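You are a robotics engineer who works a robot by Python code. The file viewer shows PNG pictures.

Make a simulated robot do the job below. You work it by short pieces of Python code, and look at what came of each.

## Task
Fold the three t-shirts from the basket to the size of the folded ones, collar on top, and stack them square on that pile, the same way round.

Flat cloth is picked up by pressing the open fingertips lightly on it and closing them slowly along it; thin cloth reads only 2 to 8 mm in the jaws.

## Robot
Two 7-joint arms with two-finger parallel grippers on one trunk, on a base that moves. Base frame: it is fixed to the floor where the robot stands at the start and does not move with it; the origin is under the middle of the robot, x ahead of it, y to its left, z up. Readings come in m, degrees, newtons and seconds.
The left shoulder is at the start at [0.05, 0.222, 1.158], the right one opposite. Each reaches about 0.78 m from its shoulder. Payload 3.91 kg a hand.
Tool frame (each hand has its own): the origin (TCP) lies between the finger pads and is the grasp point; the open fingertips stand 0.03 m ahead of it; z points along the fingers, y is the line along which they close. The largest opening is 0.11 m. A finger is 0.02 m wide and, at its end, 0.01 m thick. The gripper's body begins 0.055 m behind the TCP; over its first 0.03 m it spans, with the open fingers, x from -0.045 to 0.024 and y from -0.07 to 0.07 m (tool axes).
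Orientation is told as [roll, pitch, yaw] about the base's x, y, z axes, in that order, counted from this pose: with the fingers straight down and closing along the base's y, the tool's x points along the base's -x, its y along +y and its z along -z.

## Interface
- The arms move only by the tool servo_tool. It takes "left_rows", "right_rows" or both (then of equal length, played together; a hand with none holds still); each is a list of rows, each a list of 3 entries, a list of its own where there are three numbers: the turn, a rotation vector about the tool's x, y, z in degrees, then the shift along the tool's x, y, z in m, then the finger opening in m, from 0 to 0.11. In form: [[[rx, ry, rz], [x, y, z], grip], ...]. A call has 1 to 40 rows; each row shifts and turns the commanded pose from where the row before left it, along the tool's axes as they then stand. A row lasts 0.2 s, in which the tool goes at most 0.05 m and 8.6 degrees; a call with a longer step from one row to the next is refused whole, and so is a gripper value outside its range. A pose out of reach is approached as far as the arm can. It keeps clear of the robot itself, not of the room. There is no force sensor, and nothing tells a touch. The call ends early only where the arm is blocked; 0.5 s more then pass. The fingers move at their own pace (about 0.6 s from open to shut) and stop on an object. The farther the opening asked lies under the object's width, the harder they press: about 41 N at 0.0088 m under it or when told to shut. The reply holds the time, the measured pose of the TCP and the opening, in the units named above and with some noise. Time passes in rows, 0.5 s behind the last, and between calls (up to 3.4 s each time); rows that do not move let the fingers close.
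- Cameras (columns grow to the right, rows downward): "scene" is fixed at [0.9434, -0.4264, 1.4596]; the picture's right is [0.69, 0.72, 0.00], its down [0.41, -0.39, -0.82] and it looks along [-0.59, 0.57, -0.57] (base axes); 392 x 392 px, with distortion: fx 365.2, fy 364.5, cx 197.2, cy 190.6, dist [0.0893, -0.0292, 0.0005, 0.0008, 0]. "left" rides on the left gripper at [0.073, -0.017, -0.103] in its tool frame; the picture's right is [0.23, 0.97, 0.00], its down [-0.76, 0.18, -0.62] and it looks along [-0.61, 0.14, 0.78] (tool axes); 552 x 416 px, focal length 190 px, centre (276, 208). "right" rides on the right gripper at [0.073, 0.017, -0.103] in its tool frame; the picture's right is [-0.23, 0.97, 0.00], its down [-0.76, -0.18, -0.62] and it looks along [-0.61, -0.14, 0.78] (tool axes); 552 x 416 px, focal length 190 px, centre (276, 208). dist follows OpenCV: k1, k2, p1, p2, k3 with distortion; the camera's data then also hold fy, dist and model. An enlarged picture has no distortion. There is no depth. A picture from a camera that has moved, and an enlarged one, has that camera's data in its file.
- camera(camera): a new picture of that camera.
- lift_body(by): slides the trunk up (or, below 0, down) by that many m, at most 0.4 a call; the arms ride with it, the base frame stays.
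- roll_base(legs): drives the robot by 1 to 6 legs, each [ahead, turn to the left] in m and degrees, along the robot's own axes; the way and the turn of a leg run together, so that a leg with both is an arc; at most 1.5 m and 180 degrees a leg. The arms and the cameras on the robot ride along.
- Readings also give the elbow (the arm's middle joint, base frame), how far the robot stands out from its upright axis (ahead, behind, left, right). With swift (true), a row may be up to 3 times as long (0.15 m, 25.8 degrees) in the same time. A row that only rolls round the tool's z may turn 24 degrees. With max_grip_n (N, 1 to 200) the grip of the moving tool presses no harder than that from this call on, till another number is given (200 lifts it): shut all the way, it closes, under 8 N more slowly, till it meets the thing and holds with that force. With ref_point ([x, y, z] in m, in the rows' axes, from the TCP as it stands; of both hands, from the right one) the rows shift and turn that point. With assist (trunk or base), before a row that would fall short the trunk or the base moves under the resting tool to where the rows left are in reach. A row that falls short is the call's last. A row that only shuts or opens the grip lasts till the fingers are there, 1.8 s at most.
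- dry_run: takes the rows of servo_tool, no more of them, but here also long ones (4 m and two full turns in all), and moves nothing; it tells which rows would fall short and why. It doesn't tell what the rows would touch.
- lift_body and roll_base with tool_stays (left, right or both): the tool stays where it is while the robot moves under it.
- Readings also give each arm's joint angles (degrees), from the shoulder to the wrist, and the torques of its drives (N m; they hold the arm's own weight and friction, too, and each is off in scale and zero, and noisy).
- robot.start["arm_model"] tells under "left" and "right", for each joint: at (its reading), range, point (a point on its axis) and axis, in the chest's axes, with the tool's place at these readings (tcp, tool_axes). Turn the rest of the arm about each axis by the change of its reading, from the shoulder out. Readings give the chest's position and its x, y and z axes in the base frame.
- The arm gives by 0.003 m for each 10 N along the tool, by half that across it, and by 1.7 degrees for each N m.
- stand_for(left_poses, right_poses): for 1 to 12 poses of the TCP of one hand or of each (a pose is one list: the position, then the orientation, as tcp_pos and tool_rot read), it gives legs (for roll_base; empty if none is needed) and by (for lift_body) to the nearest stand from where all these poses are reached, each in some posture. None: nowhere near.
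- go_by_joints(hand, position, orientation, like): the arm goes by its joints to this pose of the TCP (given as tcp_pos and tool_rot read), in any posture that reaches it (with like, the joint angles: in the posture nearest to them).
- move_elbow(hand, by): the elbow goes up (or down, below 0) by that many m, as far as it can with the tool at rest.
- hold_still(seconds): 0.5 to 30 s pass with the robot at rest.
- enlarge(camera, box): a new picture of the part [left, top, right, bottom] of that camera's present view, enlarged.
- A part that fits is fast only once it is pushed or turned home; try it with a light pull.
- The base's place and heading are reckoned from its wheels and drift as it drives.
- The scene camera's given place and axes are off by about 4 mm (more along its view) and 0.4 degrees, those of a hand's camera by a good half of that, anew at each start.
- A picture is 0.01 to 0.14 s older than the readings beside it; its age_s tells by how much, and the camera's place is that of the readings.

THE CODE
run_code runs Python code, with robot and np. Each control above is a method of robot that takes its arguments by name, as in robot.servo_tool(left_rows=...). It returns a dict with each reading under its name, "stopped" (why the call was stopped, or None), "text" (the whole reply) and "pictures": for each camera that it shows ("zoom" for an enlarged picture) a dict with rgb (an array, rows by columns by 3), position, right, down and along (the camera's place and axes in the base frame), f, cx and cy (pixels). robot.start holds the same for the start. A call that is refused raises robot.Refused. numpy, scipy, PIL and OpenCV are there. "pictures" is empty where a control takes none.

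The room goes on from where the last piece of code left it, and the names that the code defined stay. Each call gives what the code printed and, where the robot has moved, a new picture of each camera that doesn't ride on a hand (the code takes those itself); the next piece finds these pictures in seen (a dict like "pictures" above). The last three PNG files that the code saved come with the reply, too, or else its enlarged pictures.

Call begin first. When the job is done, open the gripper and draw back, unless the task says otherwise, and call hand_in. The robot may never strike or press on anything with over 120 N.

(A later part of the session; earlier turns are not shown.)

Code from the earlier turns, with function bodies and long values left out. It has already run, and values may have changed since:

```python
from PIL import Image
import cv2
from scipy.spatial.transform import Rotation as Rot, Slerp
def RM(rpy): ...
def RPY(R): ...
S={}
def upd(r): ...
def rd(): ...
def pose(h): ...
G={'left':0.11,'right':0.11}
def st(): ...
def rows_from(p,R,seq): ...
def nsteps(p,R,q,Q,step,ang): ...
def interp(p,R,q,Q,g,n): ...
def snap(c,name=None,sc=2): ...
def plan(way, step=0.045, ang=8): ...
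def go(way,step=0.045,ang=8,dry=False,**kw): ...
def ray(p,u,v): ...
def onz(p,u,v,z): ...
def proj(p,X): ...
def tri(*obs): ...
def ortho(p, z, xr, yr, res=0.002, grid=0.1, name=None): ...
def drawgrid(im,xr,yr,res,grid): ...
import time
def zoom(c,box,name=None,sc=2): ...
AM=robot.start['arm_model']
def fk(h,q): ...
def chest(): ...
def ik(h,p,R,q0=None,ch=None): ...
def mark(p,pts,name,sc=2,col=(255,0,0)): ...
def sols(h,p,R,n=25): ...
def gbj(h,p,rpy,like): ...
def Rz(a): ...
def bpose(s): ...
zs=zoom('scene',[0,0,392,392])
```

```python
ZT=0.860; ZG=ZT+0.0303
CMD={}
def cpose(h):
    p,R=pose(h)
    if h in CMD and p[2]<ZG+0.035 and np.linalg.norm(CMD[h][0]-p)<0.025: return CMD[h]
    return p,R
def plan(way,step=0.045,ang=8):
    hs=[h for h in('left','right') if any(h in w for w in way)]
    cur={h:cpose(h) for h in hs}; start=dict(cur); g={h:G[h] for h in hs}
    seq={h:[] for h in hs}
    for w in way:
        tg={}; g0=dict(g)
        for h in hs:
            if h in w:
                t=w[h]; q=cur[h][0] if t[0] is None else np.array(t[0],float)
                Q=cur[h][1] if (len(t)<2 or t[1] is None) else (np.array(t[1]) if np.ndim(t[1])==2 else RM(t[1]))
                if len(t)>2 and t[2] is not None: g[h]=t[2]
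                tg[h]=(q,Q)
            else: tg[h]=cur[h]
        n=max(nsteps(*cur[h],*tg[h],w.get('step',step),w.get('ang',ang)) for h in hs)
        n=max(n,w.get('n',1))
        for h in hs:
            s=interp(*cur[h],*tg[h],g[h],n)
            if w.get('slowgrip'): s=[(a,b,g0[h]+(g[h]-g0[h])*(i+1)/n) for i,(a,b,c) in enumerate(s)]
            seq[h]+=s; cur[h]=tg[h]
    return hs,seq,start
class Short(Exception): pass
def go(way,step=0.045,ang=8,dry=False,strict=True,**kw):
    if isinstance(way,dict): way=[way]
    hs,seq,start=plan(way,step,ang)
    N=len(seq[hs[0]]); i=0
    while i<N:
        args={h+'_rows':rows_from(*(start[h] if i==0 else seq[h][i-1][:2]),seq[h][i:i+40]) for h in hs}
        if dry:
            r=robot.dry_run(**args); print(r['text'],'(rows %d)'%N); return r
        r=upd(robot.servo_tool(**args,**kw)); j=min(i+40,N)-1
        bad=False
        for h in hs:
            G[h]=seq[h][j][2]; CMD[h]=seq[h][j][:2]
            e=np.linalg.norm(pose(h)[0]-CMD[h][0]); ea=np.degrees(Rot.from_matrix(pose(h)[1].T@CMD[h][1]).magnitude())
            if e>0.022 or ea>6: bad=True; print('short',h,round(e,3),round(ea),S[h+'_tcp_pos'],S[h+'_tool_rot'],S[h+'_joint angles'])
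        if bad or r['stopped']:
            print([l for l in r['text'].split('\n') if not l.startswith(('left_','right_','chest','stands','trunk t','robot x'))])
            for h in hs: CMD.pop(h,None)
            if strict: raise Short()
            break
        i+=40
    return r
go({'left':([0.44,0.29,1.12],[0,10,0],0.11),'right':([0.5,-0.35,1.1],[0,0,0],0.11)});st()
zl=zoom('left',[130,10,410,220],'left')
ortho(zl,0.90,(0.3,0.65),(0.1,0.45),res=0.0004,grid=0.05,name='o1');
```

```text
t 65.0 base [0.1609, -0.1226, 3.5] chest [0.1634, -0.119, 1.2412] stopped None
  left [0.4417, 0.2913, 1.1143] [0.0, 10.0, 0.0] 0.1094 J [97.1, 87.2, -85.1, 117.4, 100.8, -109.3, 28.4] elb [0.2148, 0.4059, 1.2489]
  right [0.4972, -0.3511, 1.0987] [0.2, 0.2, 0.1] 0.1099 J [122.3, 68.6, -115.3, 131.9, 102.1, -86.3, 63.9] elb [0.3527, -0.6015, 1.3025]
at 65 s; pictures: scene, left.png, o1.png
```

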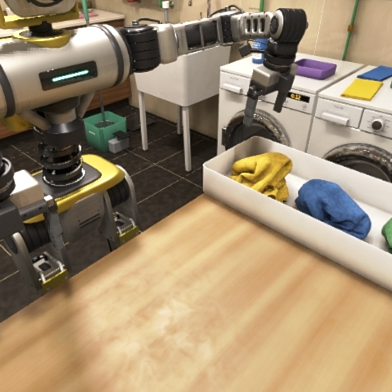

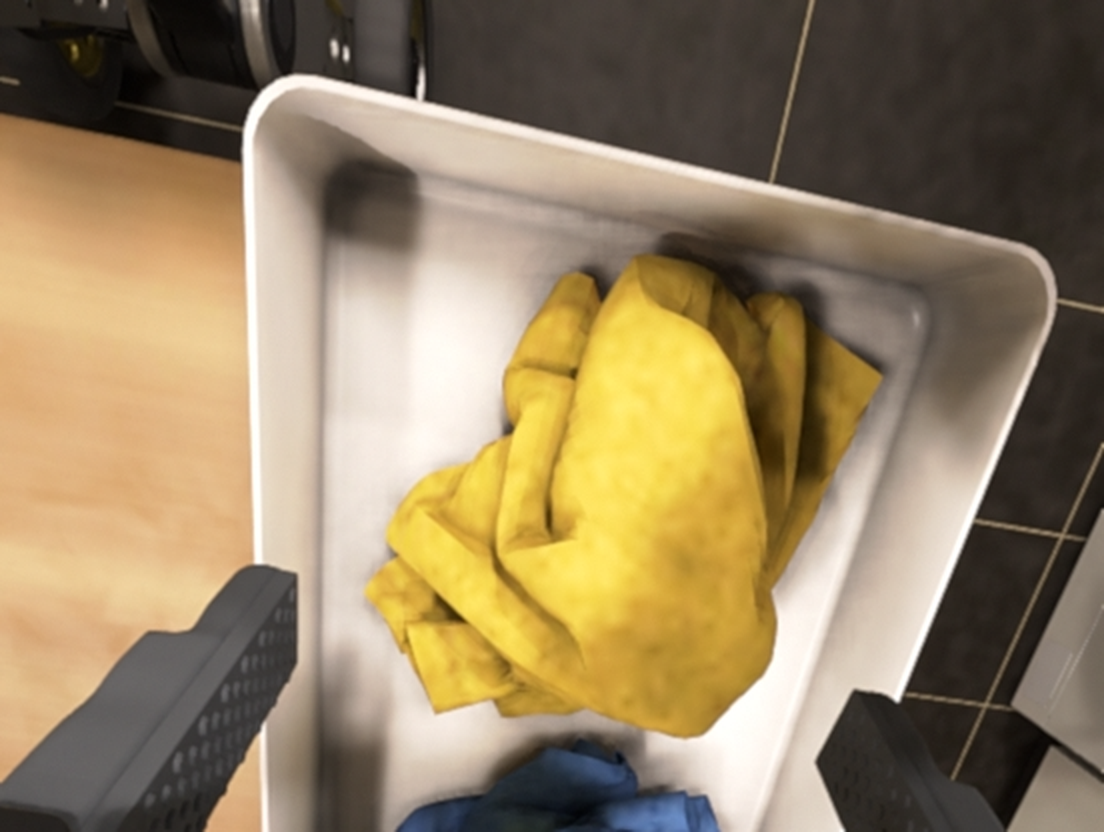

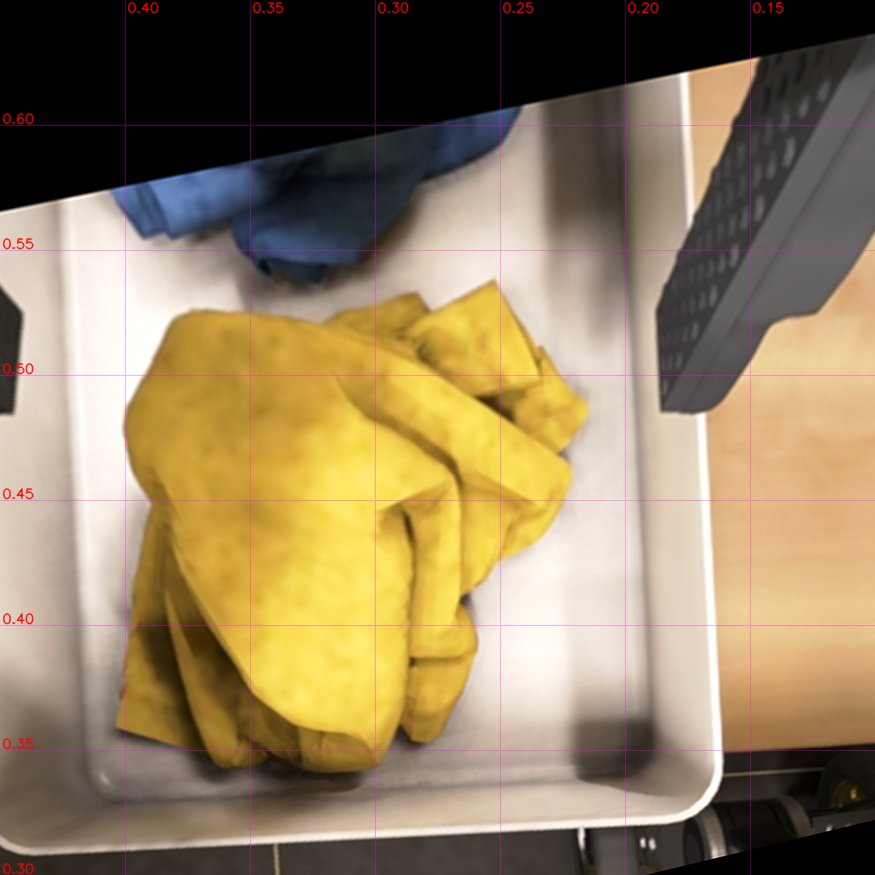

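```python
def hop(tg,zsafe=1.02,**kw):
    # tg {hand:(pos,rpy,grip)}: up, across, down
    w1={};w2={}
    for h,t in tg.items():
        p=pose(h)[0]; z=max(zsafe,p[2]); w1[h]=([p[0],p[1],z],)
        w2[h]=([t[0][0],t[0][1],max(zsafe,t[0][2])],)+tuple(t[1:])
    way=[w2,tg]
    if any(w1[h][0][2]-pose(h)[0][2]>0.003 for h in tg): way=[w1]+way
    return go(way,**kw)
hop({'left':([0.517,0.252,0.97],[0,0,-60],0.055)});st()
zl=zoom('left',[130,40,410,250]);mark(zl,[[0.517,0.252,0.88]],'left')
```

```text
t 67.6 base [0.1609, -0.1226, 3.5] chest [0.1631, -0.1202, 1.2427] stopped None
  left [0.5149, 0.2499, 0.9736] [-0.2, -0.3, -60.3] 0.0549 J [81.2, 75.6, -95.7, 112.7, 82.7, -77.7, -25.8] elb [0.2735, 0.3958, 1.2268]
  right [0.4972, -0.3511, 1.0987] [0.2, 0.1, 0.1] 0.1099 J [122.2, 68.6, -115.4, 131.9, 101.9, -86.1, 63.9] elb [0.3564, -0.6003, 1.3018]
at 68 s; pictures: scene, left.png
```

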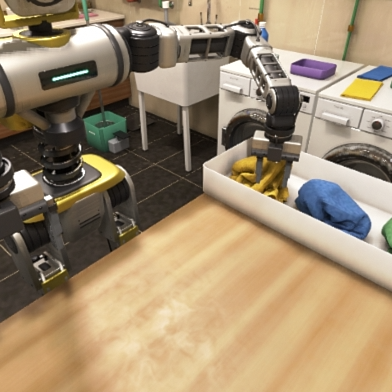

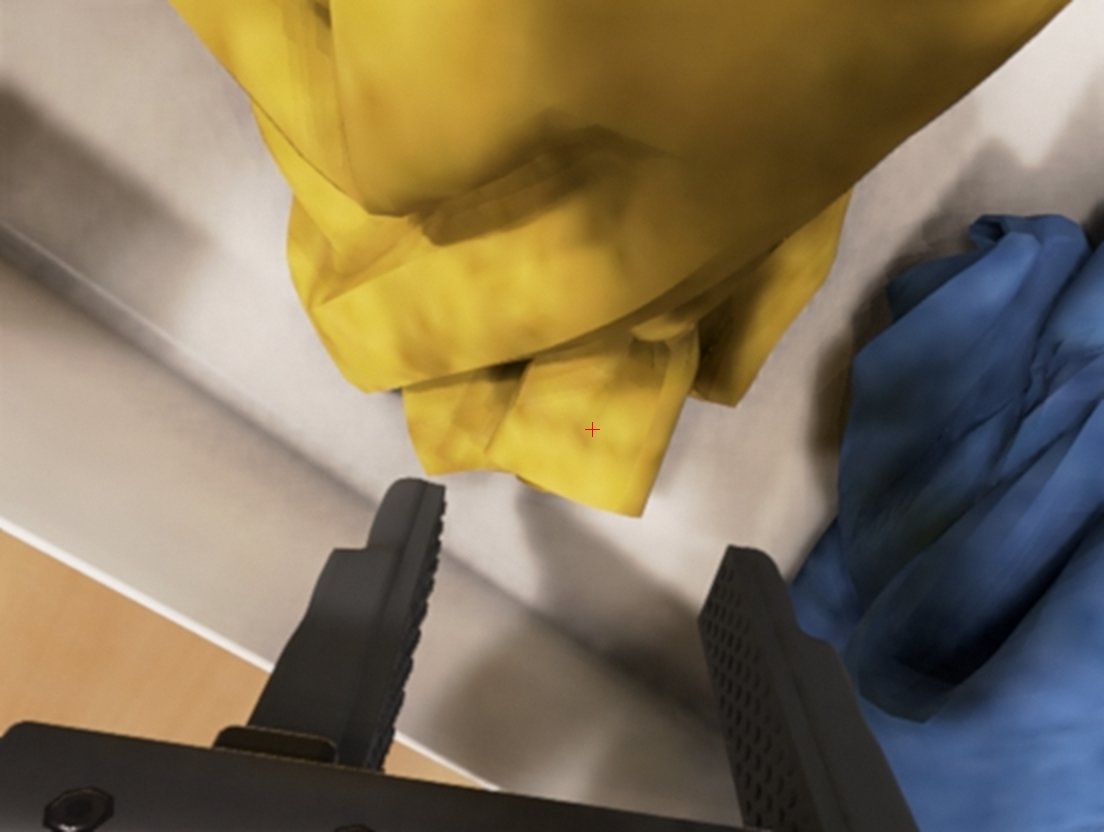

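```python
t0=time.time()
go([{'left':([0.518,0.253,0.96],[0,0,-80],0.05)},{'left':([0.518,0.253,ZG+0.006],),'step':0.02},{'left':(None,None,0.0),'n':6,'slowgrip':1},{'left':(None,),'n':2}]); st()
go({'left':([0.50,0.27,1.1],)},step=0.03); st(); print(time.time()-t0)
zs=zoom('scene',[150,30,392,272],'z1')
```

```text
t 72.4 base [0.1609, -0.1226, 3.5] chest [0.1636, -0.1189, 1.2404] stopped None
  left [0.5209, 0.2555, 0.8968] [0.3, 0.0, -79.9] 0.004 J [77.6, 70.8, -104.9, 105.8, 77.7, -65.6, -45.2] elb [0.2933, 0.3843, 1.212]
  right [0.4969, -0.3514, 1.0987] [0.2, 0.1, 0.1] 0.1099 J [124.2, 68.3, -116.9, 131.8, 102.7, -85.9, 63.7] elb [0.3539, -0.6004, 1.3039]
t 74.2 base [0.1609, -0.1227, 3.5] chest [0.164, -0.1186, 1.2404] stopped None
  left [0.5012, 0.2714, 1.1021] [0.3, 0.0, -79.9] 0.004 J [95.9, 81.0, -86.1, 115.1, 94.7, -98.3, -49.0] elb [0.2471, 0.3998, 1.249]
  right [0.4972, -0.3511, 1.0986] [0.2, 0.1, 0.1] 0.1099 J [124.2, 68.3, -116.9, 131.8, 102.7, -85.9, 63.7] elb [0.3539, -0.6004, 1.3039]
67.52075171470642
at 74 s; pictures: scene, z1.png
```

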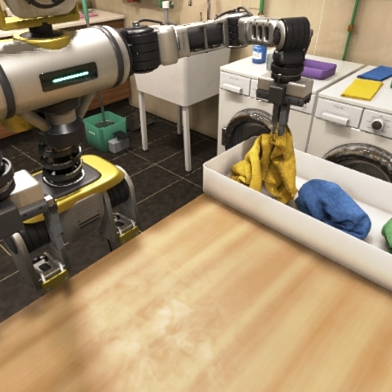

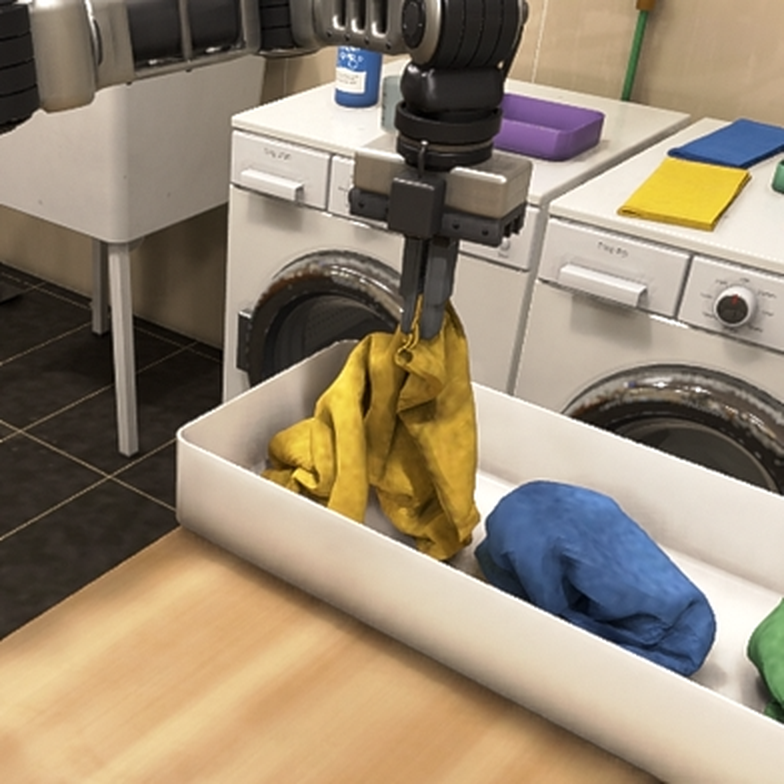

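```python
def tilt(az,el,yaw):
    # start from fingers down with given yaw, lean the fingers by el degrees toward azimuth az
    ax=np.array([np.sin(np.radians(az)),-np.cos(np.radians(az)),0])
    return Rot.from_rotvec(ax*np.radians(el)).as_matrix()@RM([0,0,yaw])
t0=time.time()
w=[{'left':([0.50,0.22,1.45],tilt(-50,70,-80))},{'left':([0.56,-0.02,1.45],tilt(-50,70,-80))}]
go(w,dry=True)
go(w); st(); print(time.time()-t0)
zs=zoom('scene',[0,0,392,392],'z1',3)
```

```text
every row is in reach (rows 15)
t 78.8 base [0.1609, -0.1227, 3.5] chest [0.164, -0.1185, 1.2407] stopped None
  left [0.5613, -0.0218, 1.4468] [53.0, -54.5, -108.6] 0.0034 J [124.9, 51.8, -74.1, 110.1, 107.9, -53.3, -9.2] elb [0.346, 0.3399, 1.3567]
  right [0.4972, -0.351, 1.0983] [0.1, 0.2, 0.1] 0.1099 J [124.1, 68.2, -116.9, 131.8, 102.6, -85.8, 63.7] elb [0.3539, -0.6004, 1.3039]
34.331756591796875
at 79 s; pictures: scene, z1.png
```

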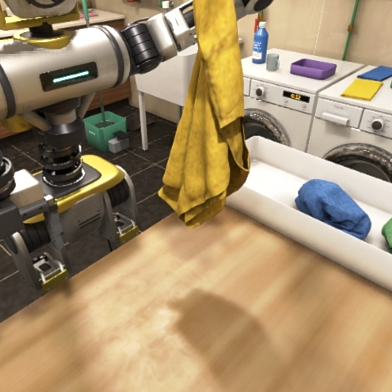

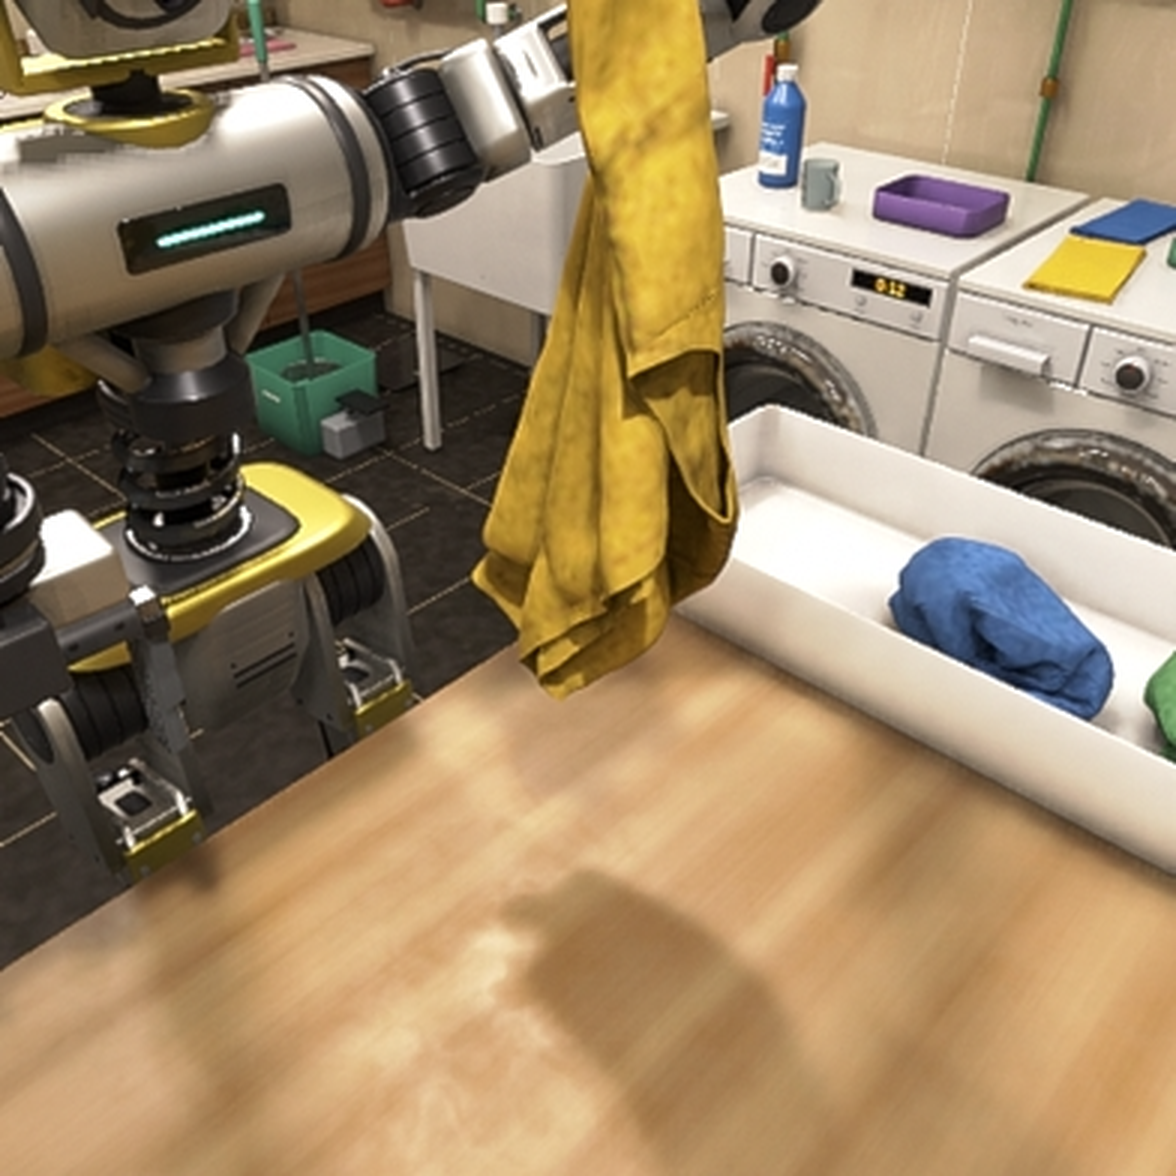

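```python
go({'right':([0.50,-0.33,1.16],tilt(80,70,80),0.11)}); st()
pr=snap('right','right')
```

```text
t 85.5 base [0.1609, -0.1226, 3.5] chest [0.1627, -0.1203, 1.2378] stopped None
  left [0.5618, -0.0216, 1.4467] [52.8, -54.5, -108.5] 0.0034 J [125.1, 51.5, -73.9, 109.4, 108.2, -53.8, -9.5] elb [0.3461, 0.338, 1.3569]
  right [0.5008, -0.3303, 1.1615] [-0.8, -70.3, 80.2] 0.1099 J [129.8, 103.7, -127.0, 127.8, 144.3, -55.2, -66.4] elb [0.2084, -0.6323, 1.196]
at 85 s; pictures: scene, right.png
```

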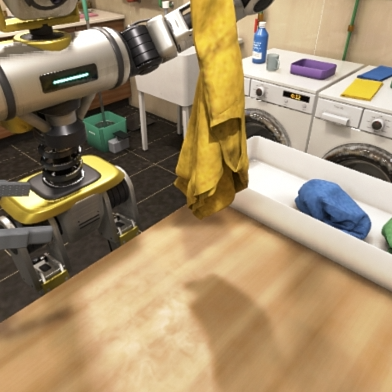

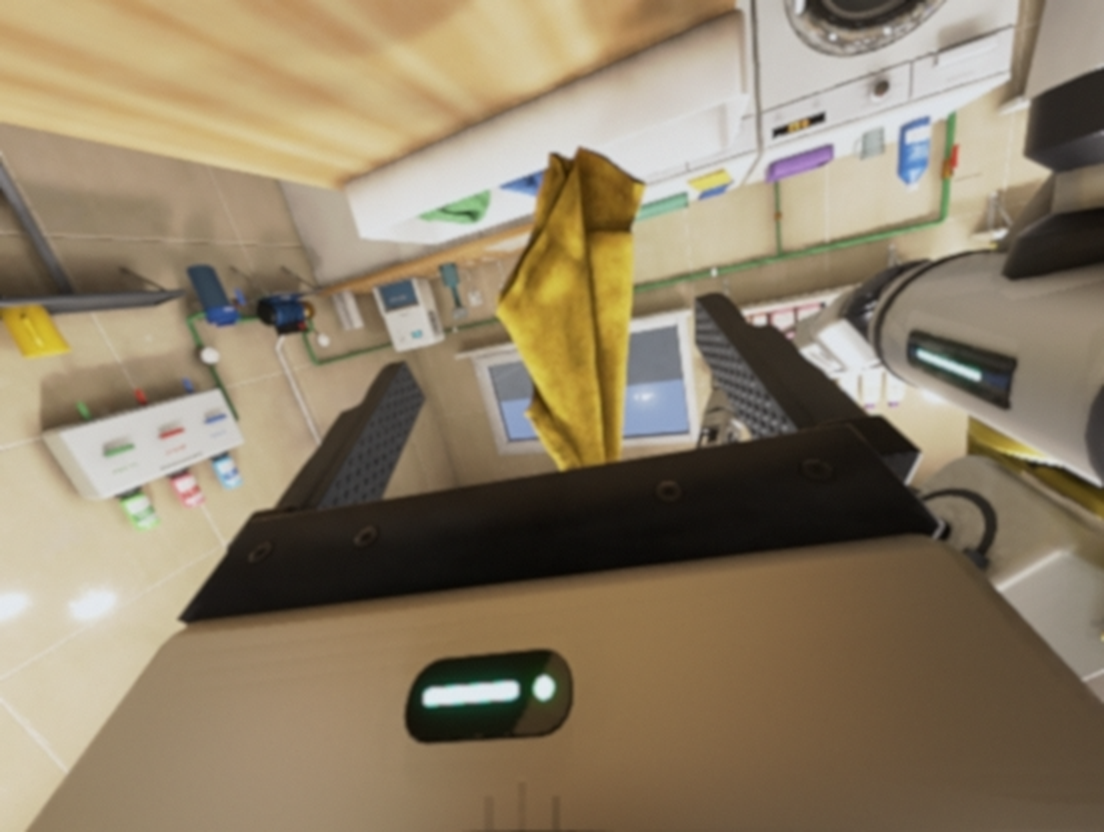

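```python
def view(c,target,half,name=None,size=900,up=(0,0,1),pic=None):
    # enlarged upright view of a sphere (centre target, radius half)
    target=np.array(target,float)
    if pic is None:
        if c=='scene': base=robot.start['pictures']['scene']; W,H=392,392
        else:
            p,R=pose(c); s=1 if c=='left' else -1
            base=dict(position=p+R@[0.073,-0.017*s,-0.103],right=R@[0.226*s,0.974,0],down=R@[-0.761,0.177*s,-0.623],along=R@[-0.607,0.141*s,0.782],f=189.8,cx=276,cy=208);W,H=552,416
    else: base=pic
    al=target-base['position']; d=np.linalg.norm(al); al/=d
    ri=np.cross(al,up); ri/=np.linalg.norm(ri); dn=np.cross(al,ri)
    if pic is None:
        uv=proj(base,np.array([target+half*(a*ri+b*dn)*0.9 for a in(-1,1) for b in(-1,1)]))
        box=[max(0,uv[:,0].min()),max(0,uv[:,1].min()),min(W,uv[:,0].max()),min(H if c=='scene' else 290,uv[:,1].max())]
        pic=zoom(c,box)
    f=size/2/half*d; v=dict(position=pic['position'],right=ri,down=dn,along=al,f=f,cx=size/2,cy=size/2)
    U,V=np.meshgrid(np.arange(size),np.arange(size))
    P=v['position']+al+((U-size/2)/f)[...,None]*ri+((V-size/2)/f)[...,None]*dn
    uv=proj(pic,P).astype(np.float32)
    v['rgb']=cv2.remap(pic['rgb'],uv[...,0],uv[...,1],cv2.INTER_CUBIC)
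    if name: Image.fromarray(v['rgb']).save(name+'.png')
    return v
va=view('right',[0.56,-0.03,1.17],0.25,'a'); vb=view('scene',[0.56,-0.03,1.15],0.22,'b')
```

```text
at 85 s; pictures: a.png, b.png
```

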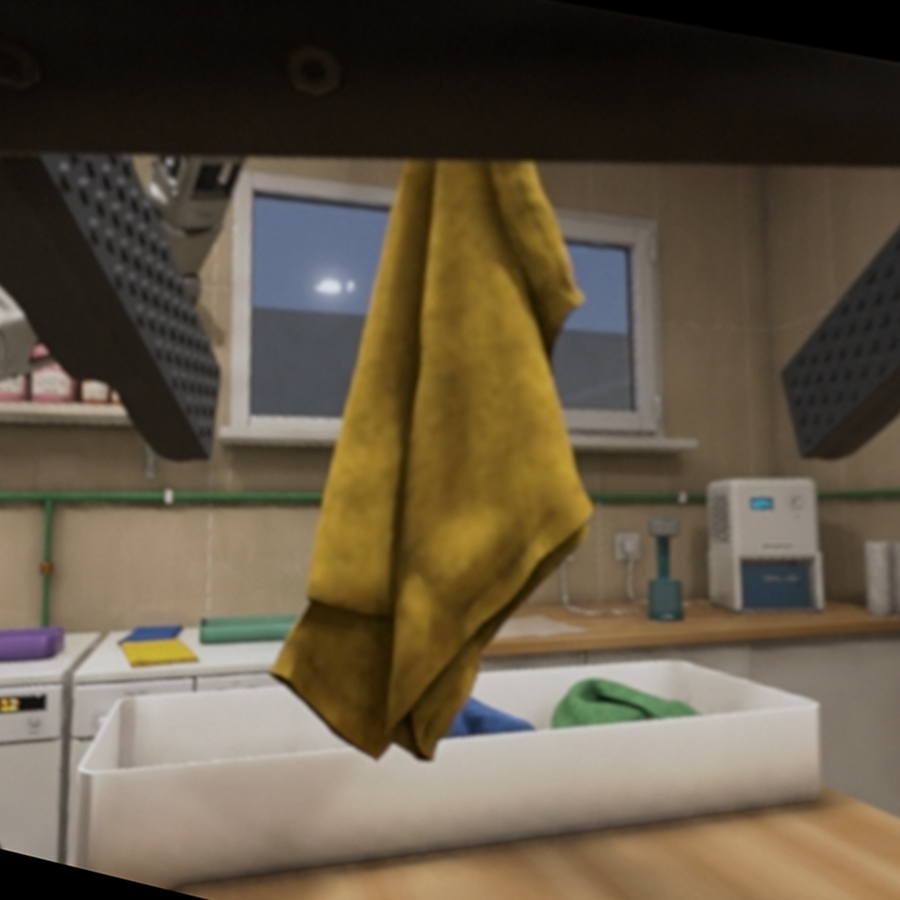

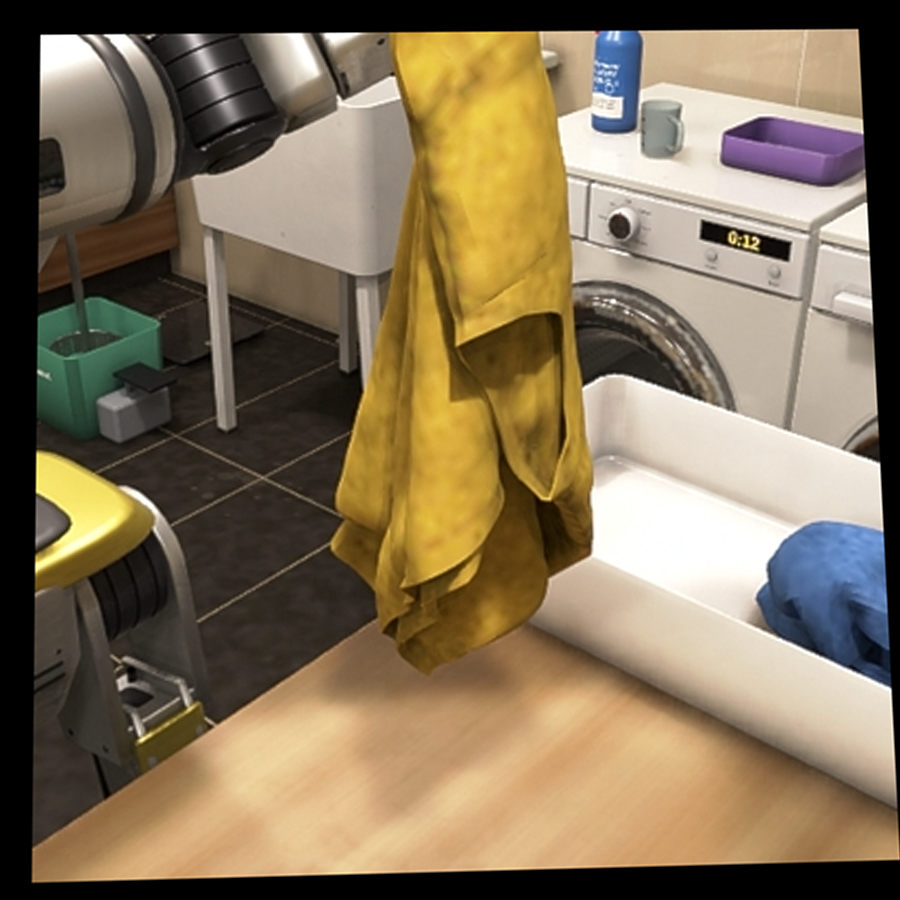

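```python
t0=time.time()
PARKR=([0.36,-0.52,1.15],[0,0,20],0.11)
go({'right':PARKR})
w=[{'left':([0.72,-0.28,1.40],tilt(-40,70,-80))},{'left':([0.72,-0.28,1.30],tilt(-40,65,-80))},{'left':([0.55,-0.08,1.03],tilt(-40,40,-70))},{'left':([0.44,0.05,0.93],tilt(-40,10,-60))}]
go(w,dry=True)
go(w); st(); print(time.time()-t0)
zs=zoom('scene',[0,100,392,392],'z1',3)
```

```text
every row is in reach (rows 24)
t 94.4 base [0.1609, -0.1226, 3.5] chest [0.1623, -0.12, 1.2373] stopped None
  left [0.4447, 0.0494, 0.93] [3.9, -9.6, -60.3] 0.0035 J [94.6, 48.0, -126.6, 136.7, 57.3, -59.4, 33.7] elb [0.3965, 0.3268, 1.244]
  right [0.3605, -0.5203, 1.1501] [-0.3, -0.1, 20.3] 0.1099 J [97.8, 120.0, -68.3, 137.9, 109.1, -111.7, 4.3] elb [0.1128, -0.6152, 1.2265]
55.57119369506836
at 94 s; pictures: scene, z1.png
```

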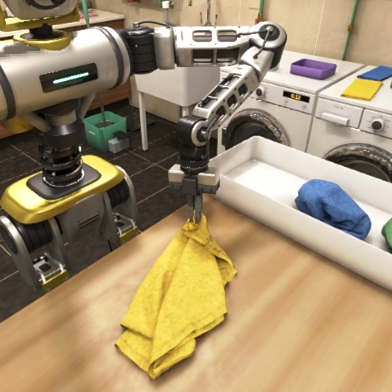

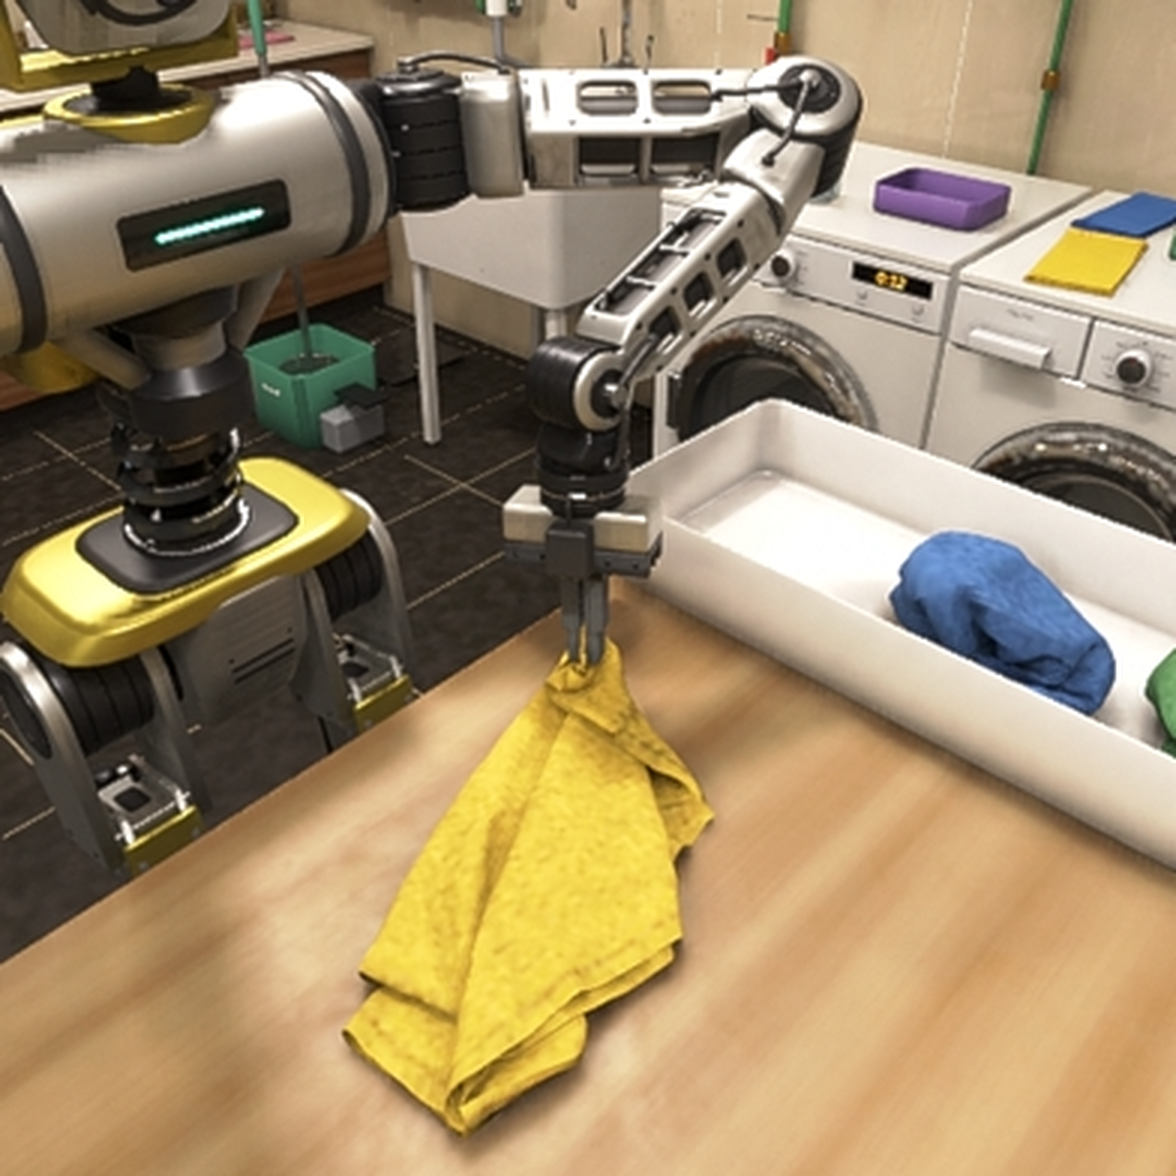

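```python
go([{'left':([0.435,0.06,0.90],[0,0,-60])},{'left':(None,None,0.06),'n':3},{'left':([0.43,0.07,1.0],)}])
def margin(h,q):
    rg=np.array(AM[h]['range']); return np.min(np.minimum(q-rg[:,0],rg[:,1]-q))
QN={'left':np.array([105,45,-95,100,100,-80,40.]),'right':np.array([105,45,-95,100,100,-80,40.])}
for nm,p,R in [('a',[0.55,-0.05,1.3],tilt(-90,25,90)),('b',[0.55,0.0,1.3],tilt(-90,35,90)),('c',[0.5,-0.1,1.28],tilt(0,5,0)),('d',[0.55,-0.1,1.3],tilt(0,30,-180)),('e',[0.5,0.05,1.28],tilt(-90,5,-90))]:
    q,e=ik('left',p,R,QN['left']); print(nm,q.round(),round(e,1),margin('left',q).round())
```

```text
a [ 134.   32. -104.   95.  141.  -77.  146.] 0.0 23.0
b [ 130.   45. -102.   99.  143.  -75.  140.] 0.0 21.0
c [127.  15. -87.  97. 123. -97.  81.] 0.0 18.0
d [125.  16. -82. 103.  97. -96. -95.] 0.0 19.0
e [ 115.   43.  -75.  107.  121. -109.  -19.] 0.0 6.0
at 97 s; pictures: scene
```

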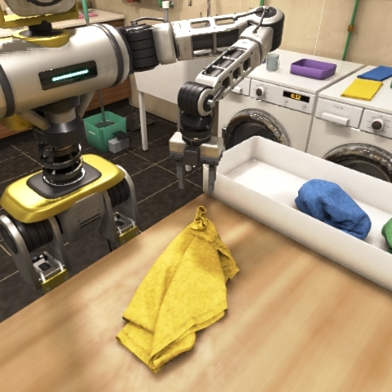

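```python
OV=([0.50,-0.10,1.30],tilt(0,0,-8),0.11)
XR,YR=(0.30,0.95),(-0.47,0.23)
def top(c='left',xr=XR,yr=YR,name='top',z=None,res=None,grid=0.05):
    z=ZT+0.005 if z is None else z
    res=res or max(xr[1]-xr[0],yr[1]-yr[0])/1000
    if c=='scene': base=robot.start['pictures']['scene']; W,H=392,392
    else:
        p,R=pose(c); s=1 if c=='left' else -1
        base=dict(position=p+R@[0.073,-0.017*s,-0.103],right=R@[0.226*s,0.974,0],down=R@[-0.761,0.177*s,-0.623],along=R@[-0.607,0.141*s,0.782],f=189.8,cx=276,cy=208);W,H=552,290
    uv=proj(base,np.array([[x,y,z] for x in xr for y in yr]))
    box=[max(0,uv[:,0].min()),max(0,uv[:,1].min()),min(W,uv[:,0].max()+1),min(H,uv[:,1].max()+1)]
    pic=zoom(c,box)
    ortho(pic,z,xr,yr,res=res,grid=grid,name=name); return pic
def overview(**kw):
    hop({'left':OV}); return top('left',**kw)
pt=overview(xr=(0.35,0.85),yr=(-0.37,0.13)); ps=top('scene',xr=(0.35,0.85),yr=(-0.37,0.13),name='tops')
```

```text
at 99 s; pictures: scene, top.png, tops.png
```

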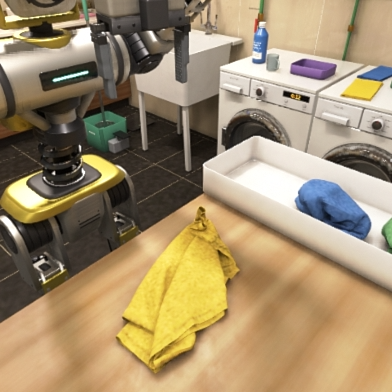

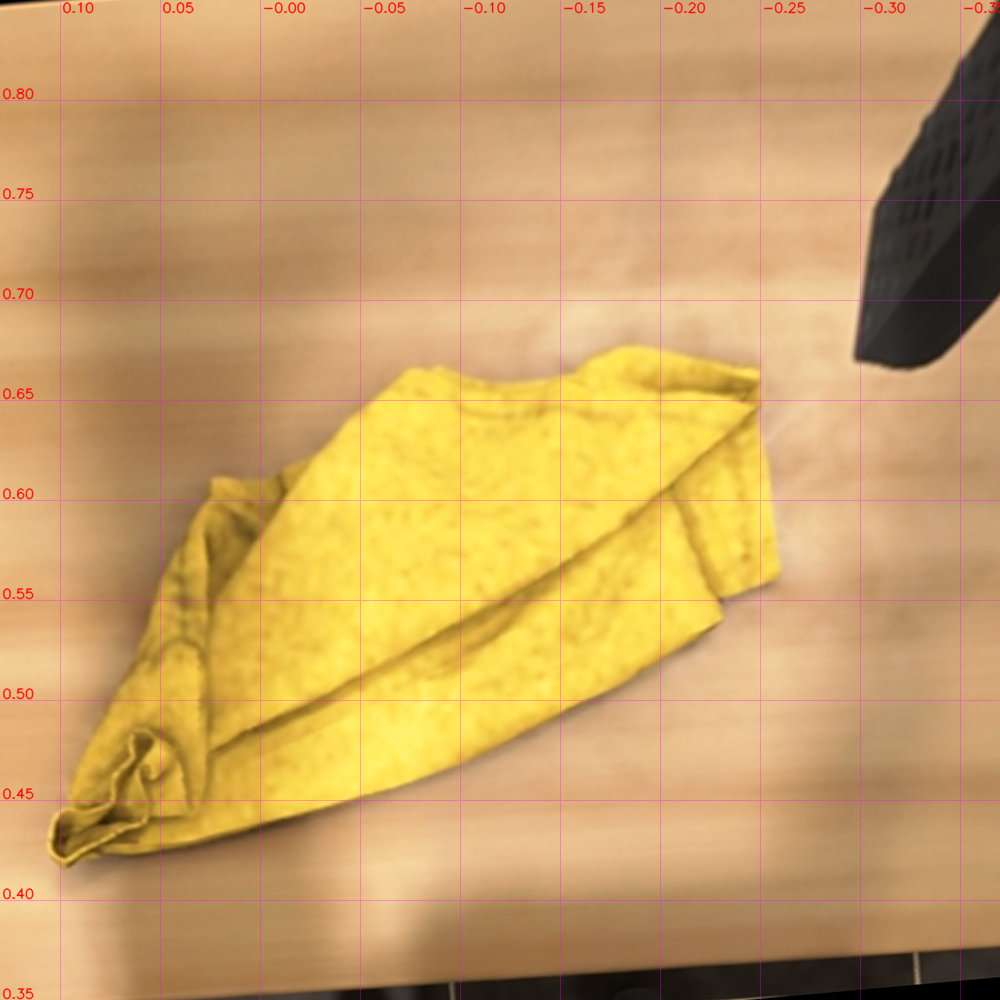

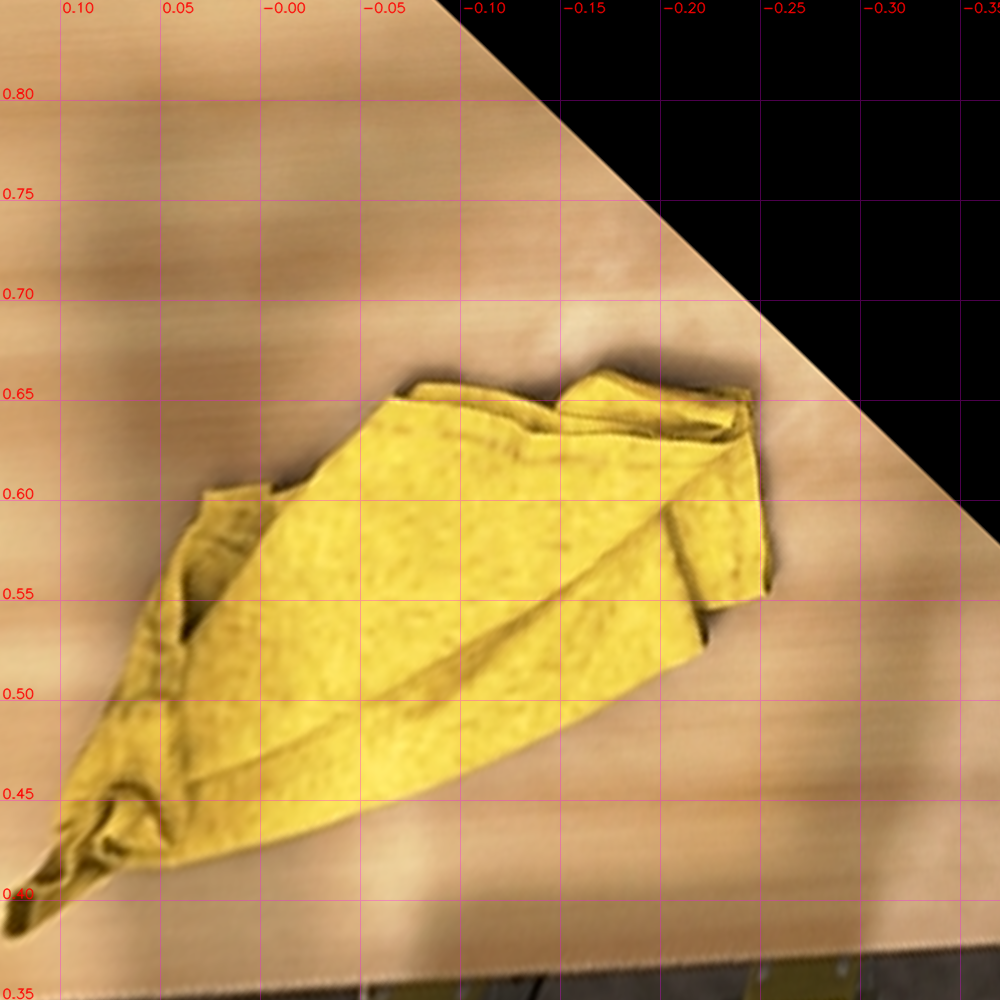

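```python
va=view('scene',[0.53,0.04,0.875],0.11,'a'); vb=view('scene',[0.61,-0.17,0.87],0.12,'b'); vc=view('left',[0.51,0.04,0.875],0.12,'c',up=(1,0,0))
```

```text
at 99 s; pictures: a.png, b.png, c.png
```

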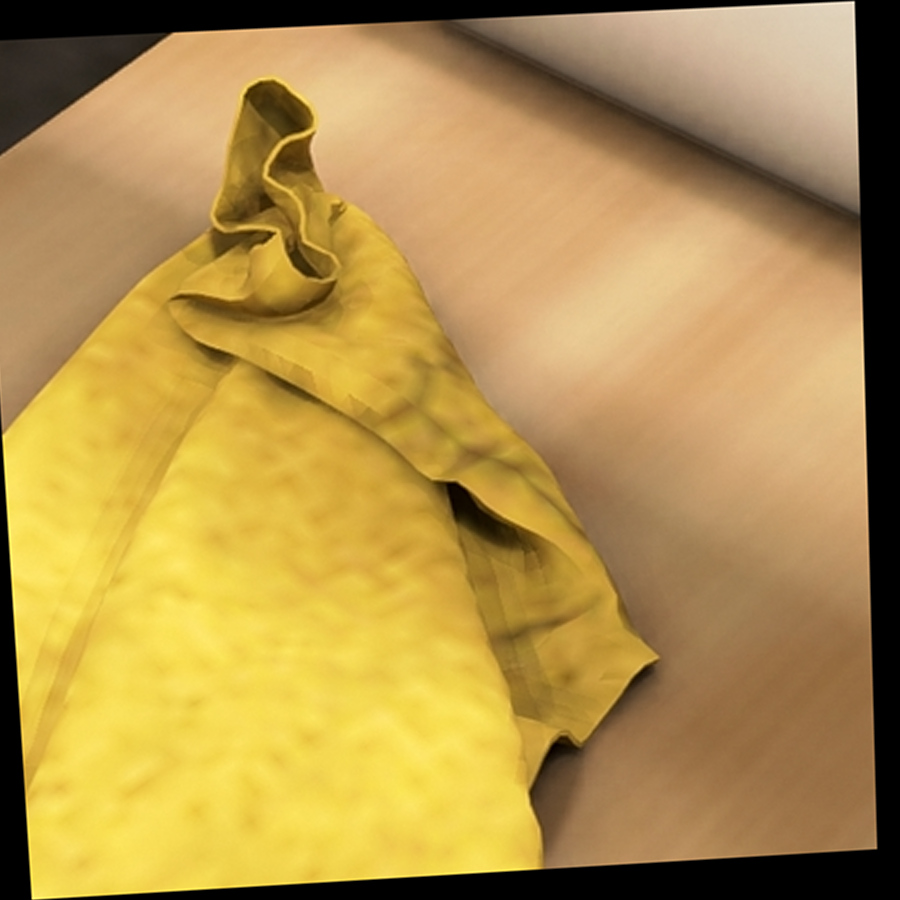

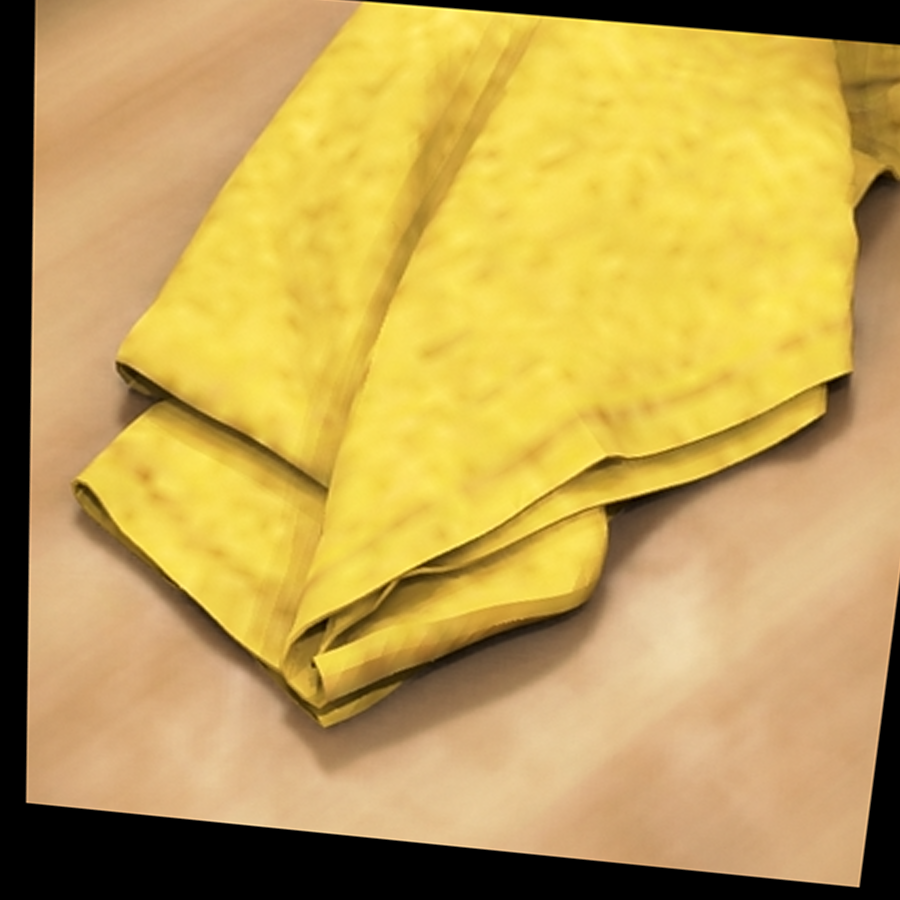

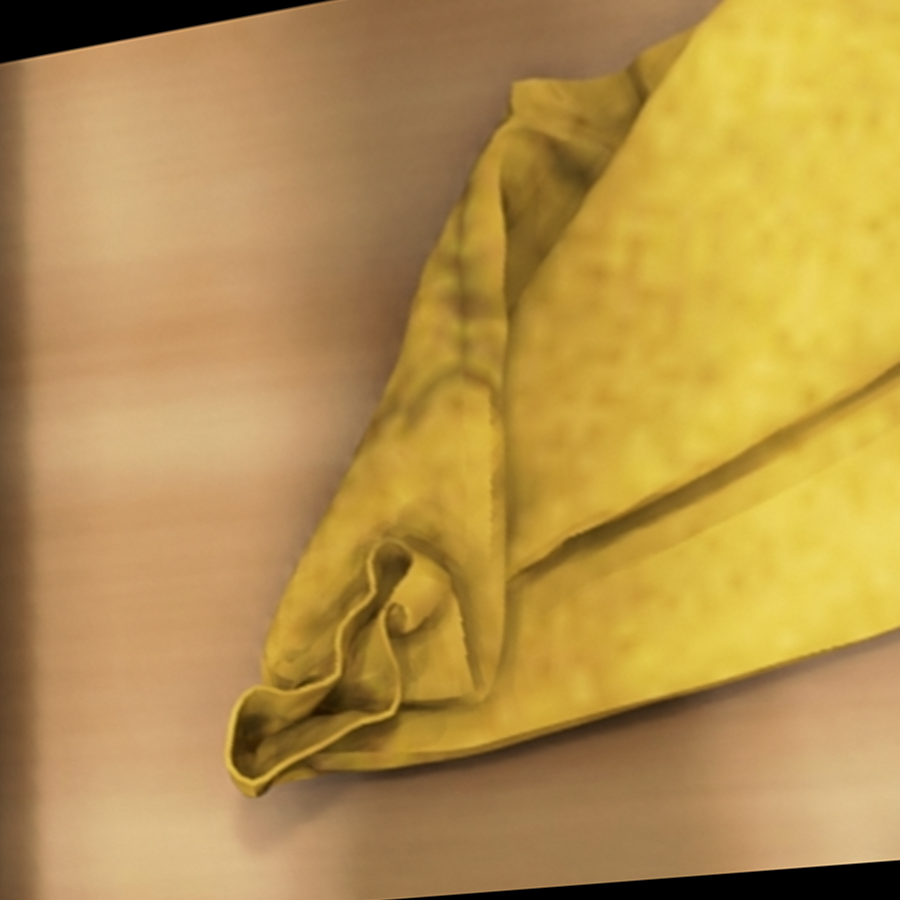

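```python
def enh(v,name,lo=1,hi=99):
    g=cv2.cvtColor(v['rgb'],cv2.COLOR_RGB2GRAY).astype(np.float32)
    d=g-cv2.GaussianBlur(g,(0,0),25); Image.fromarray(np.clip(128+d*7,0,255).astype(np.uint8)).save(name+'.png')
va=view('scene',[0.61,-0.07,0.875],0.09,'a'); enh(va,'b'); vc=view('left',[0.61,-0.07,0.875],0.10,up=(1,0,0)); enh(vc,'c')
```

```text
at 99 s; pictures: a.png, b.png, c.png
```

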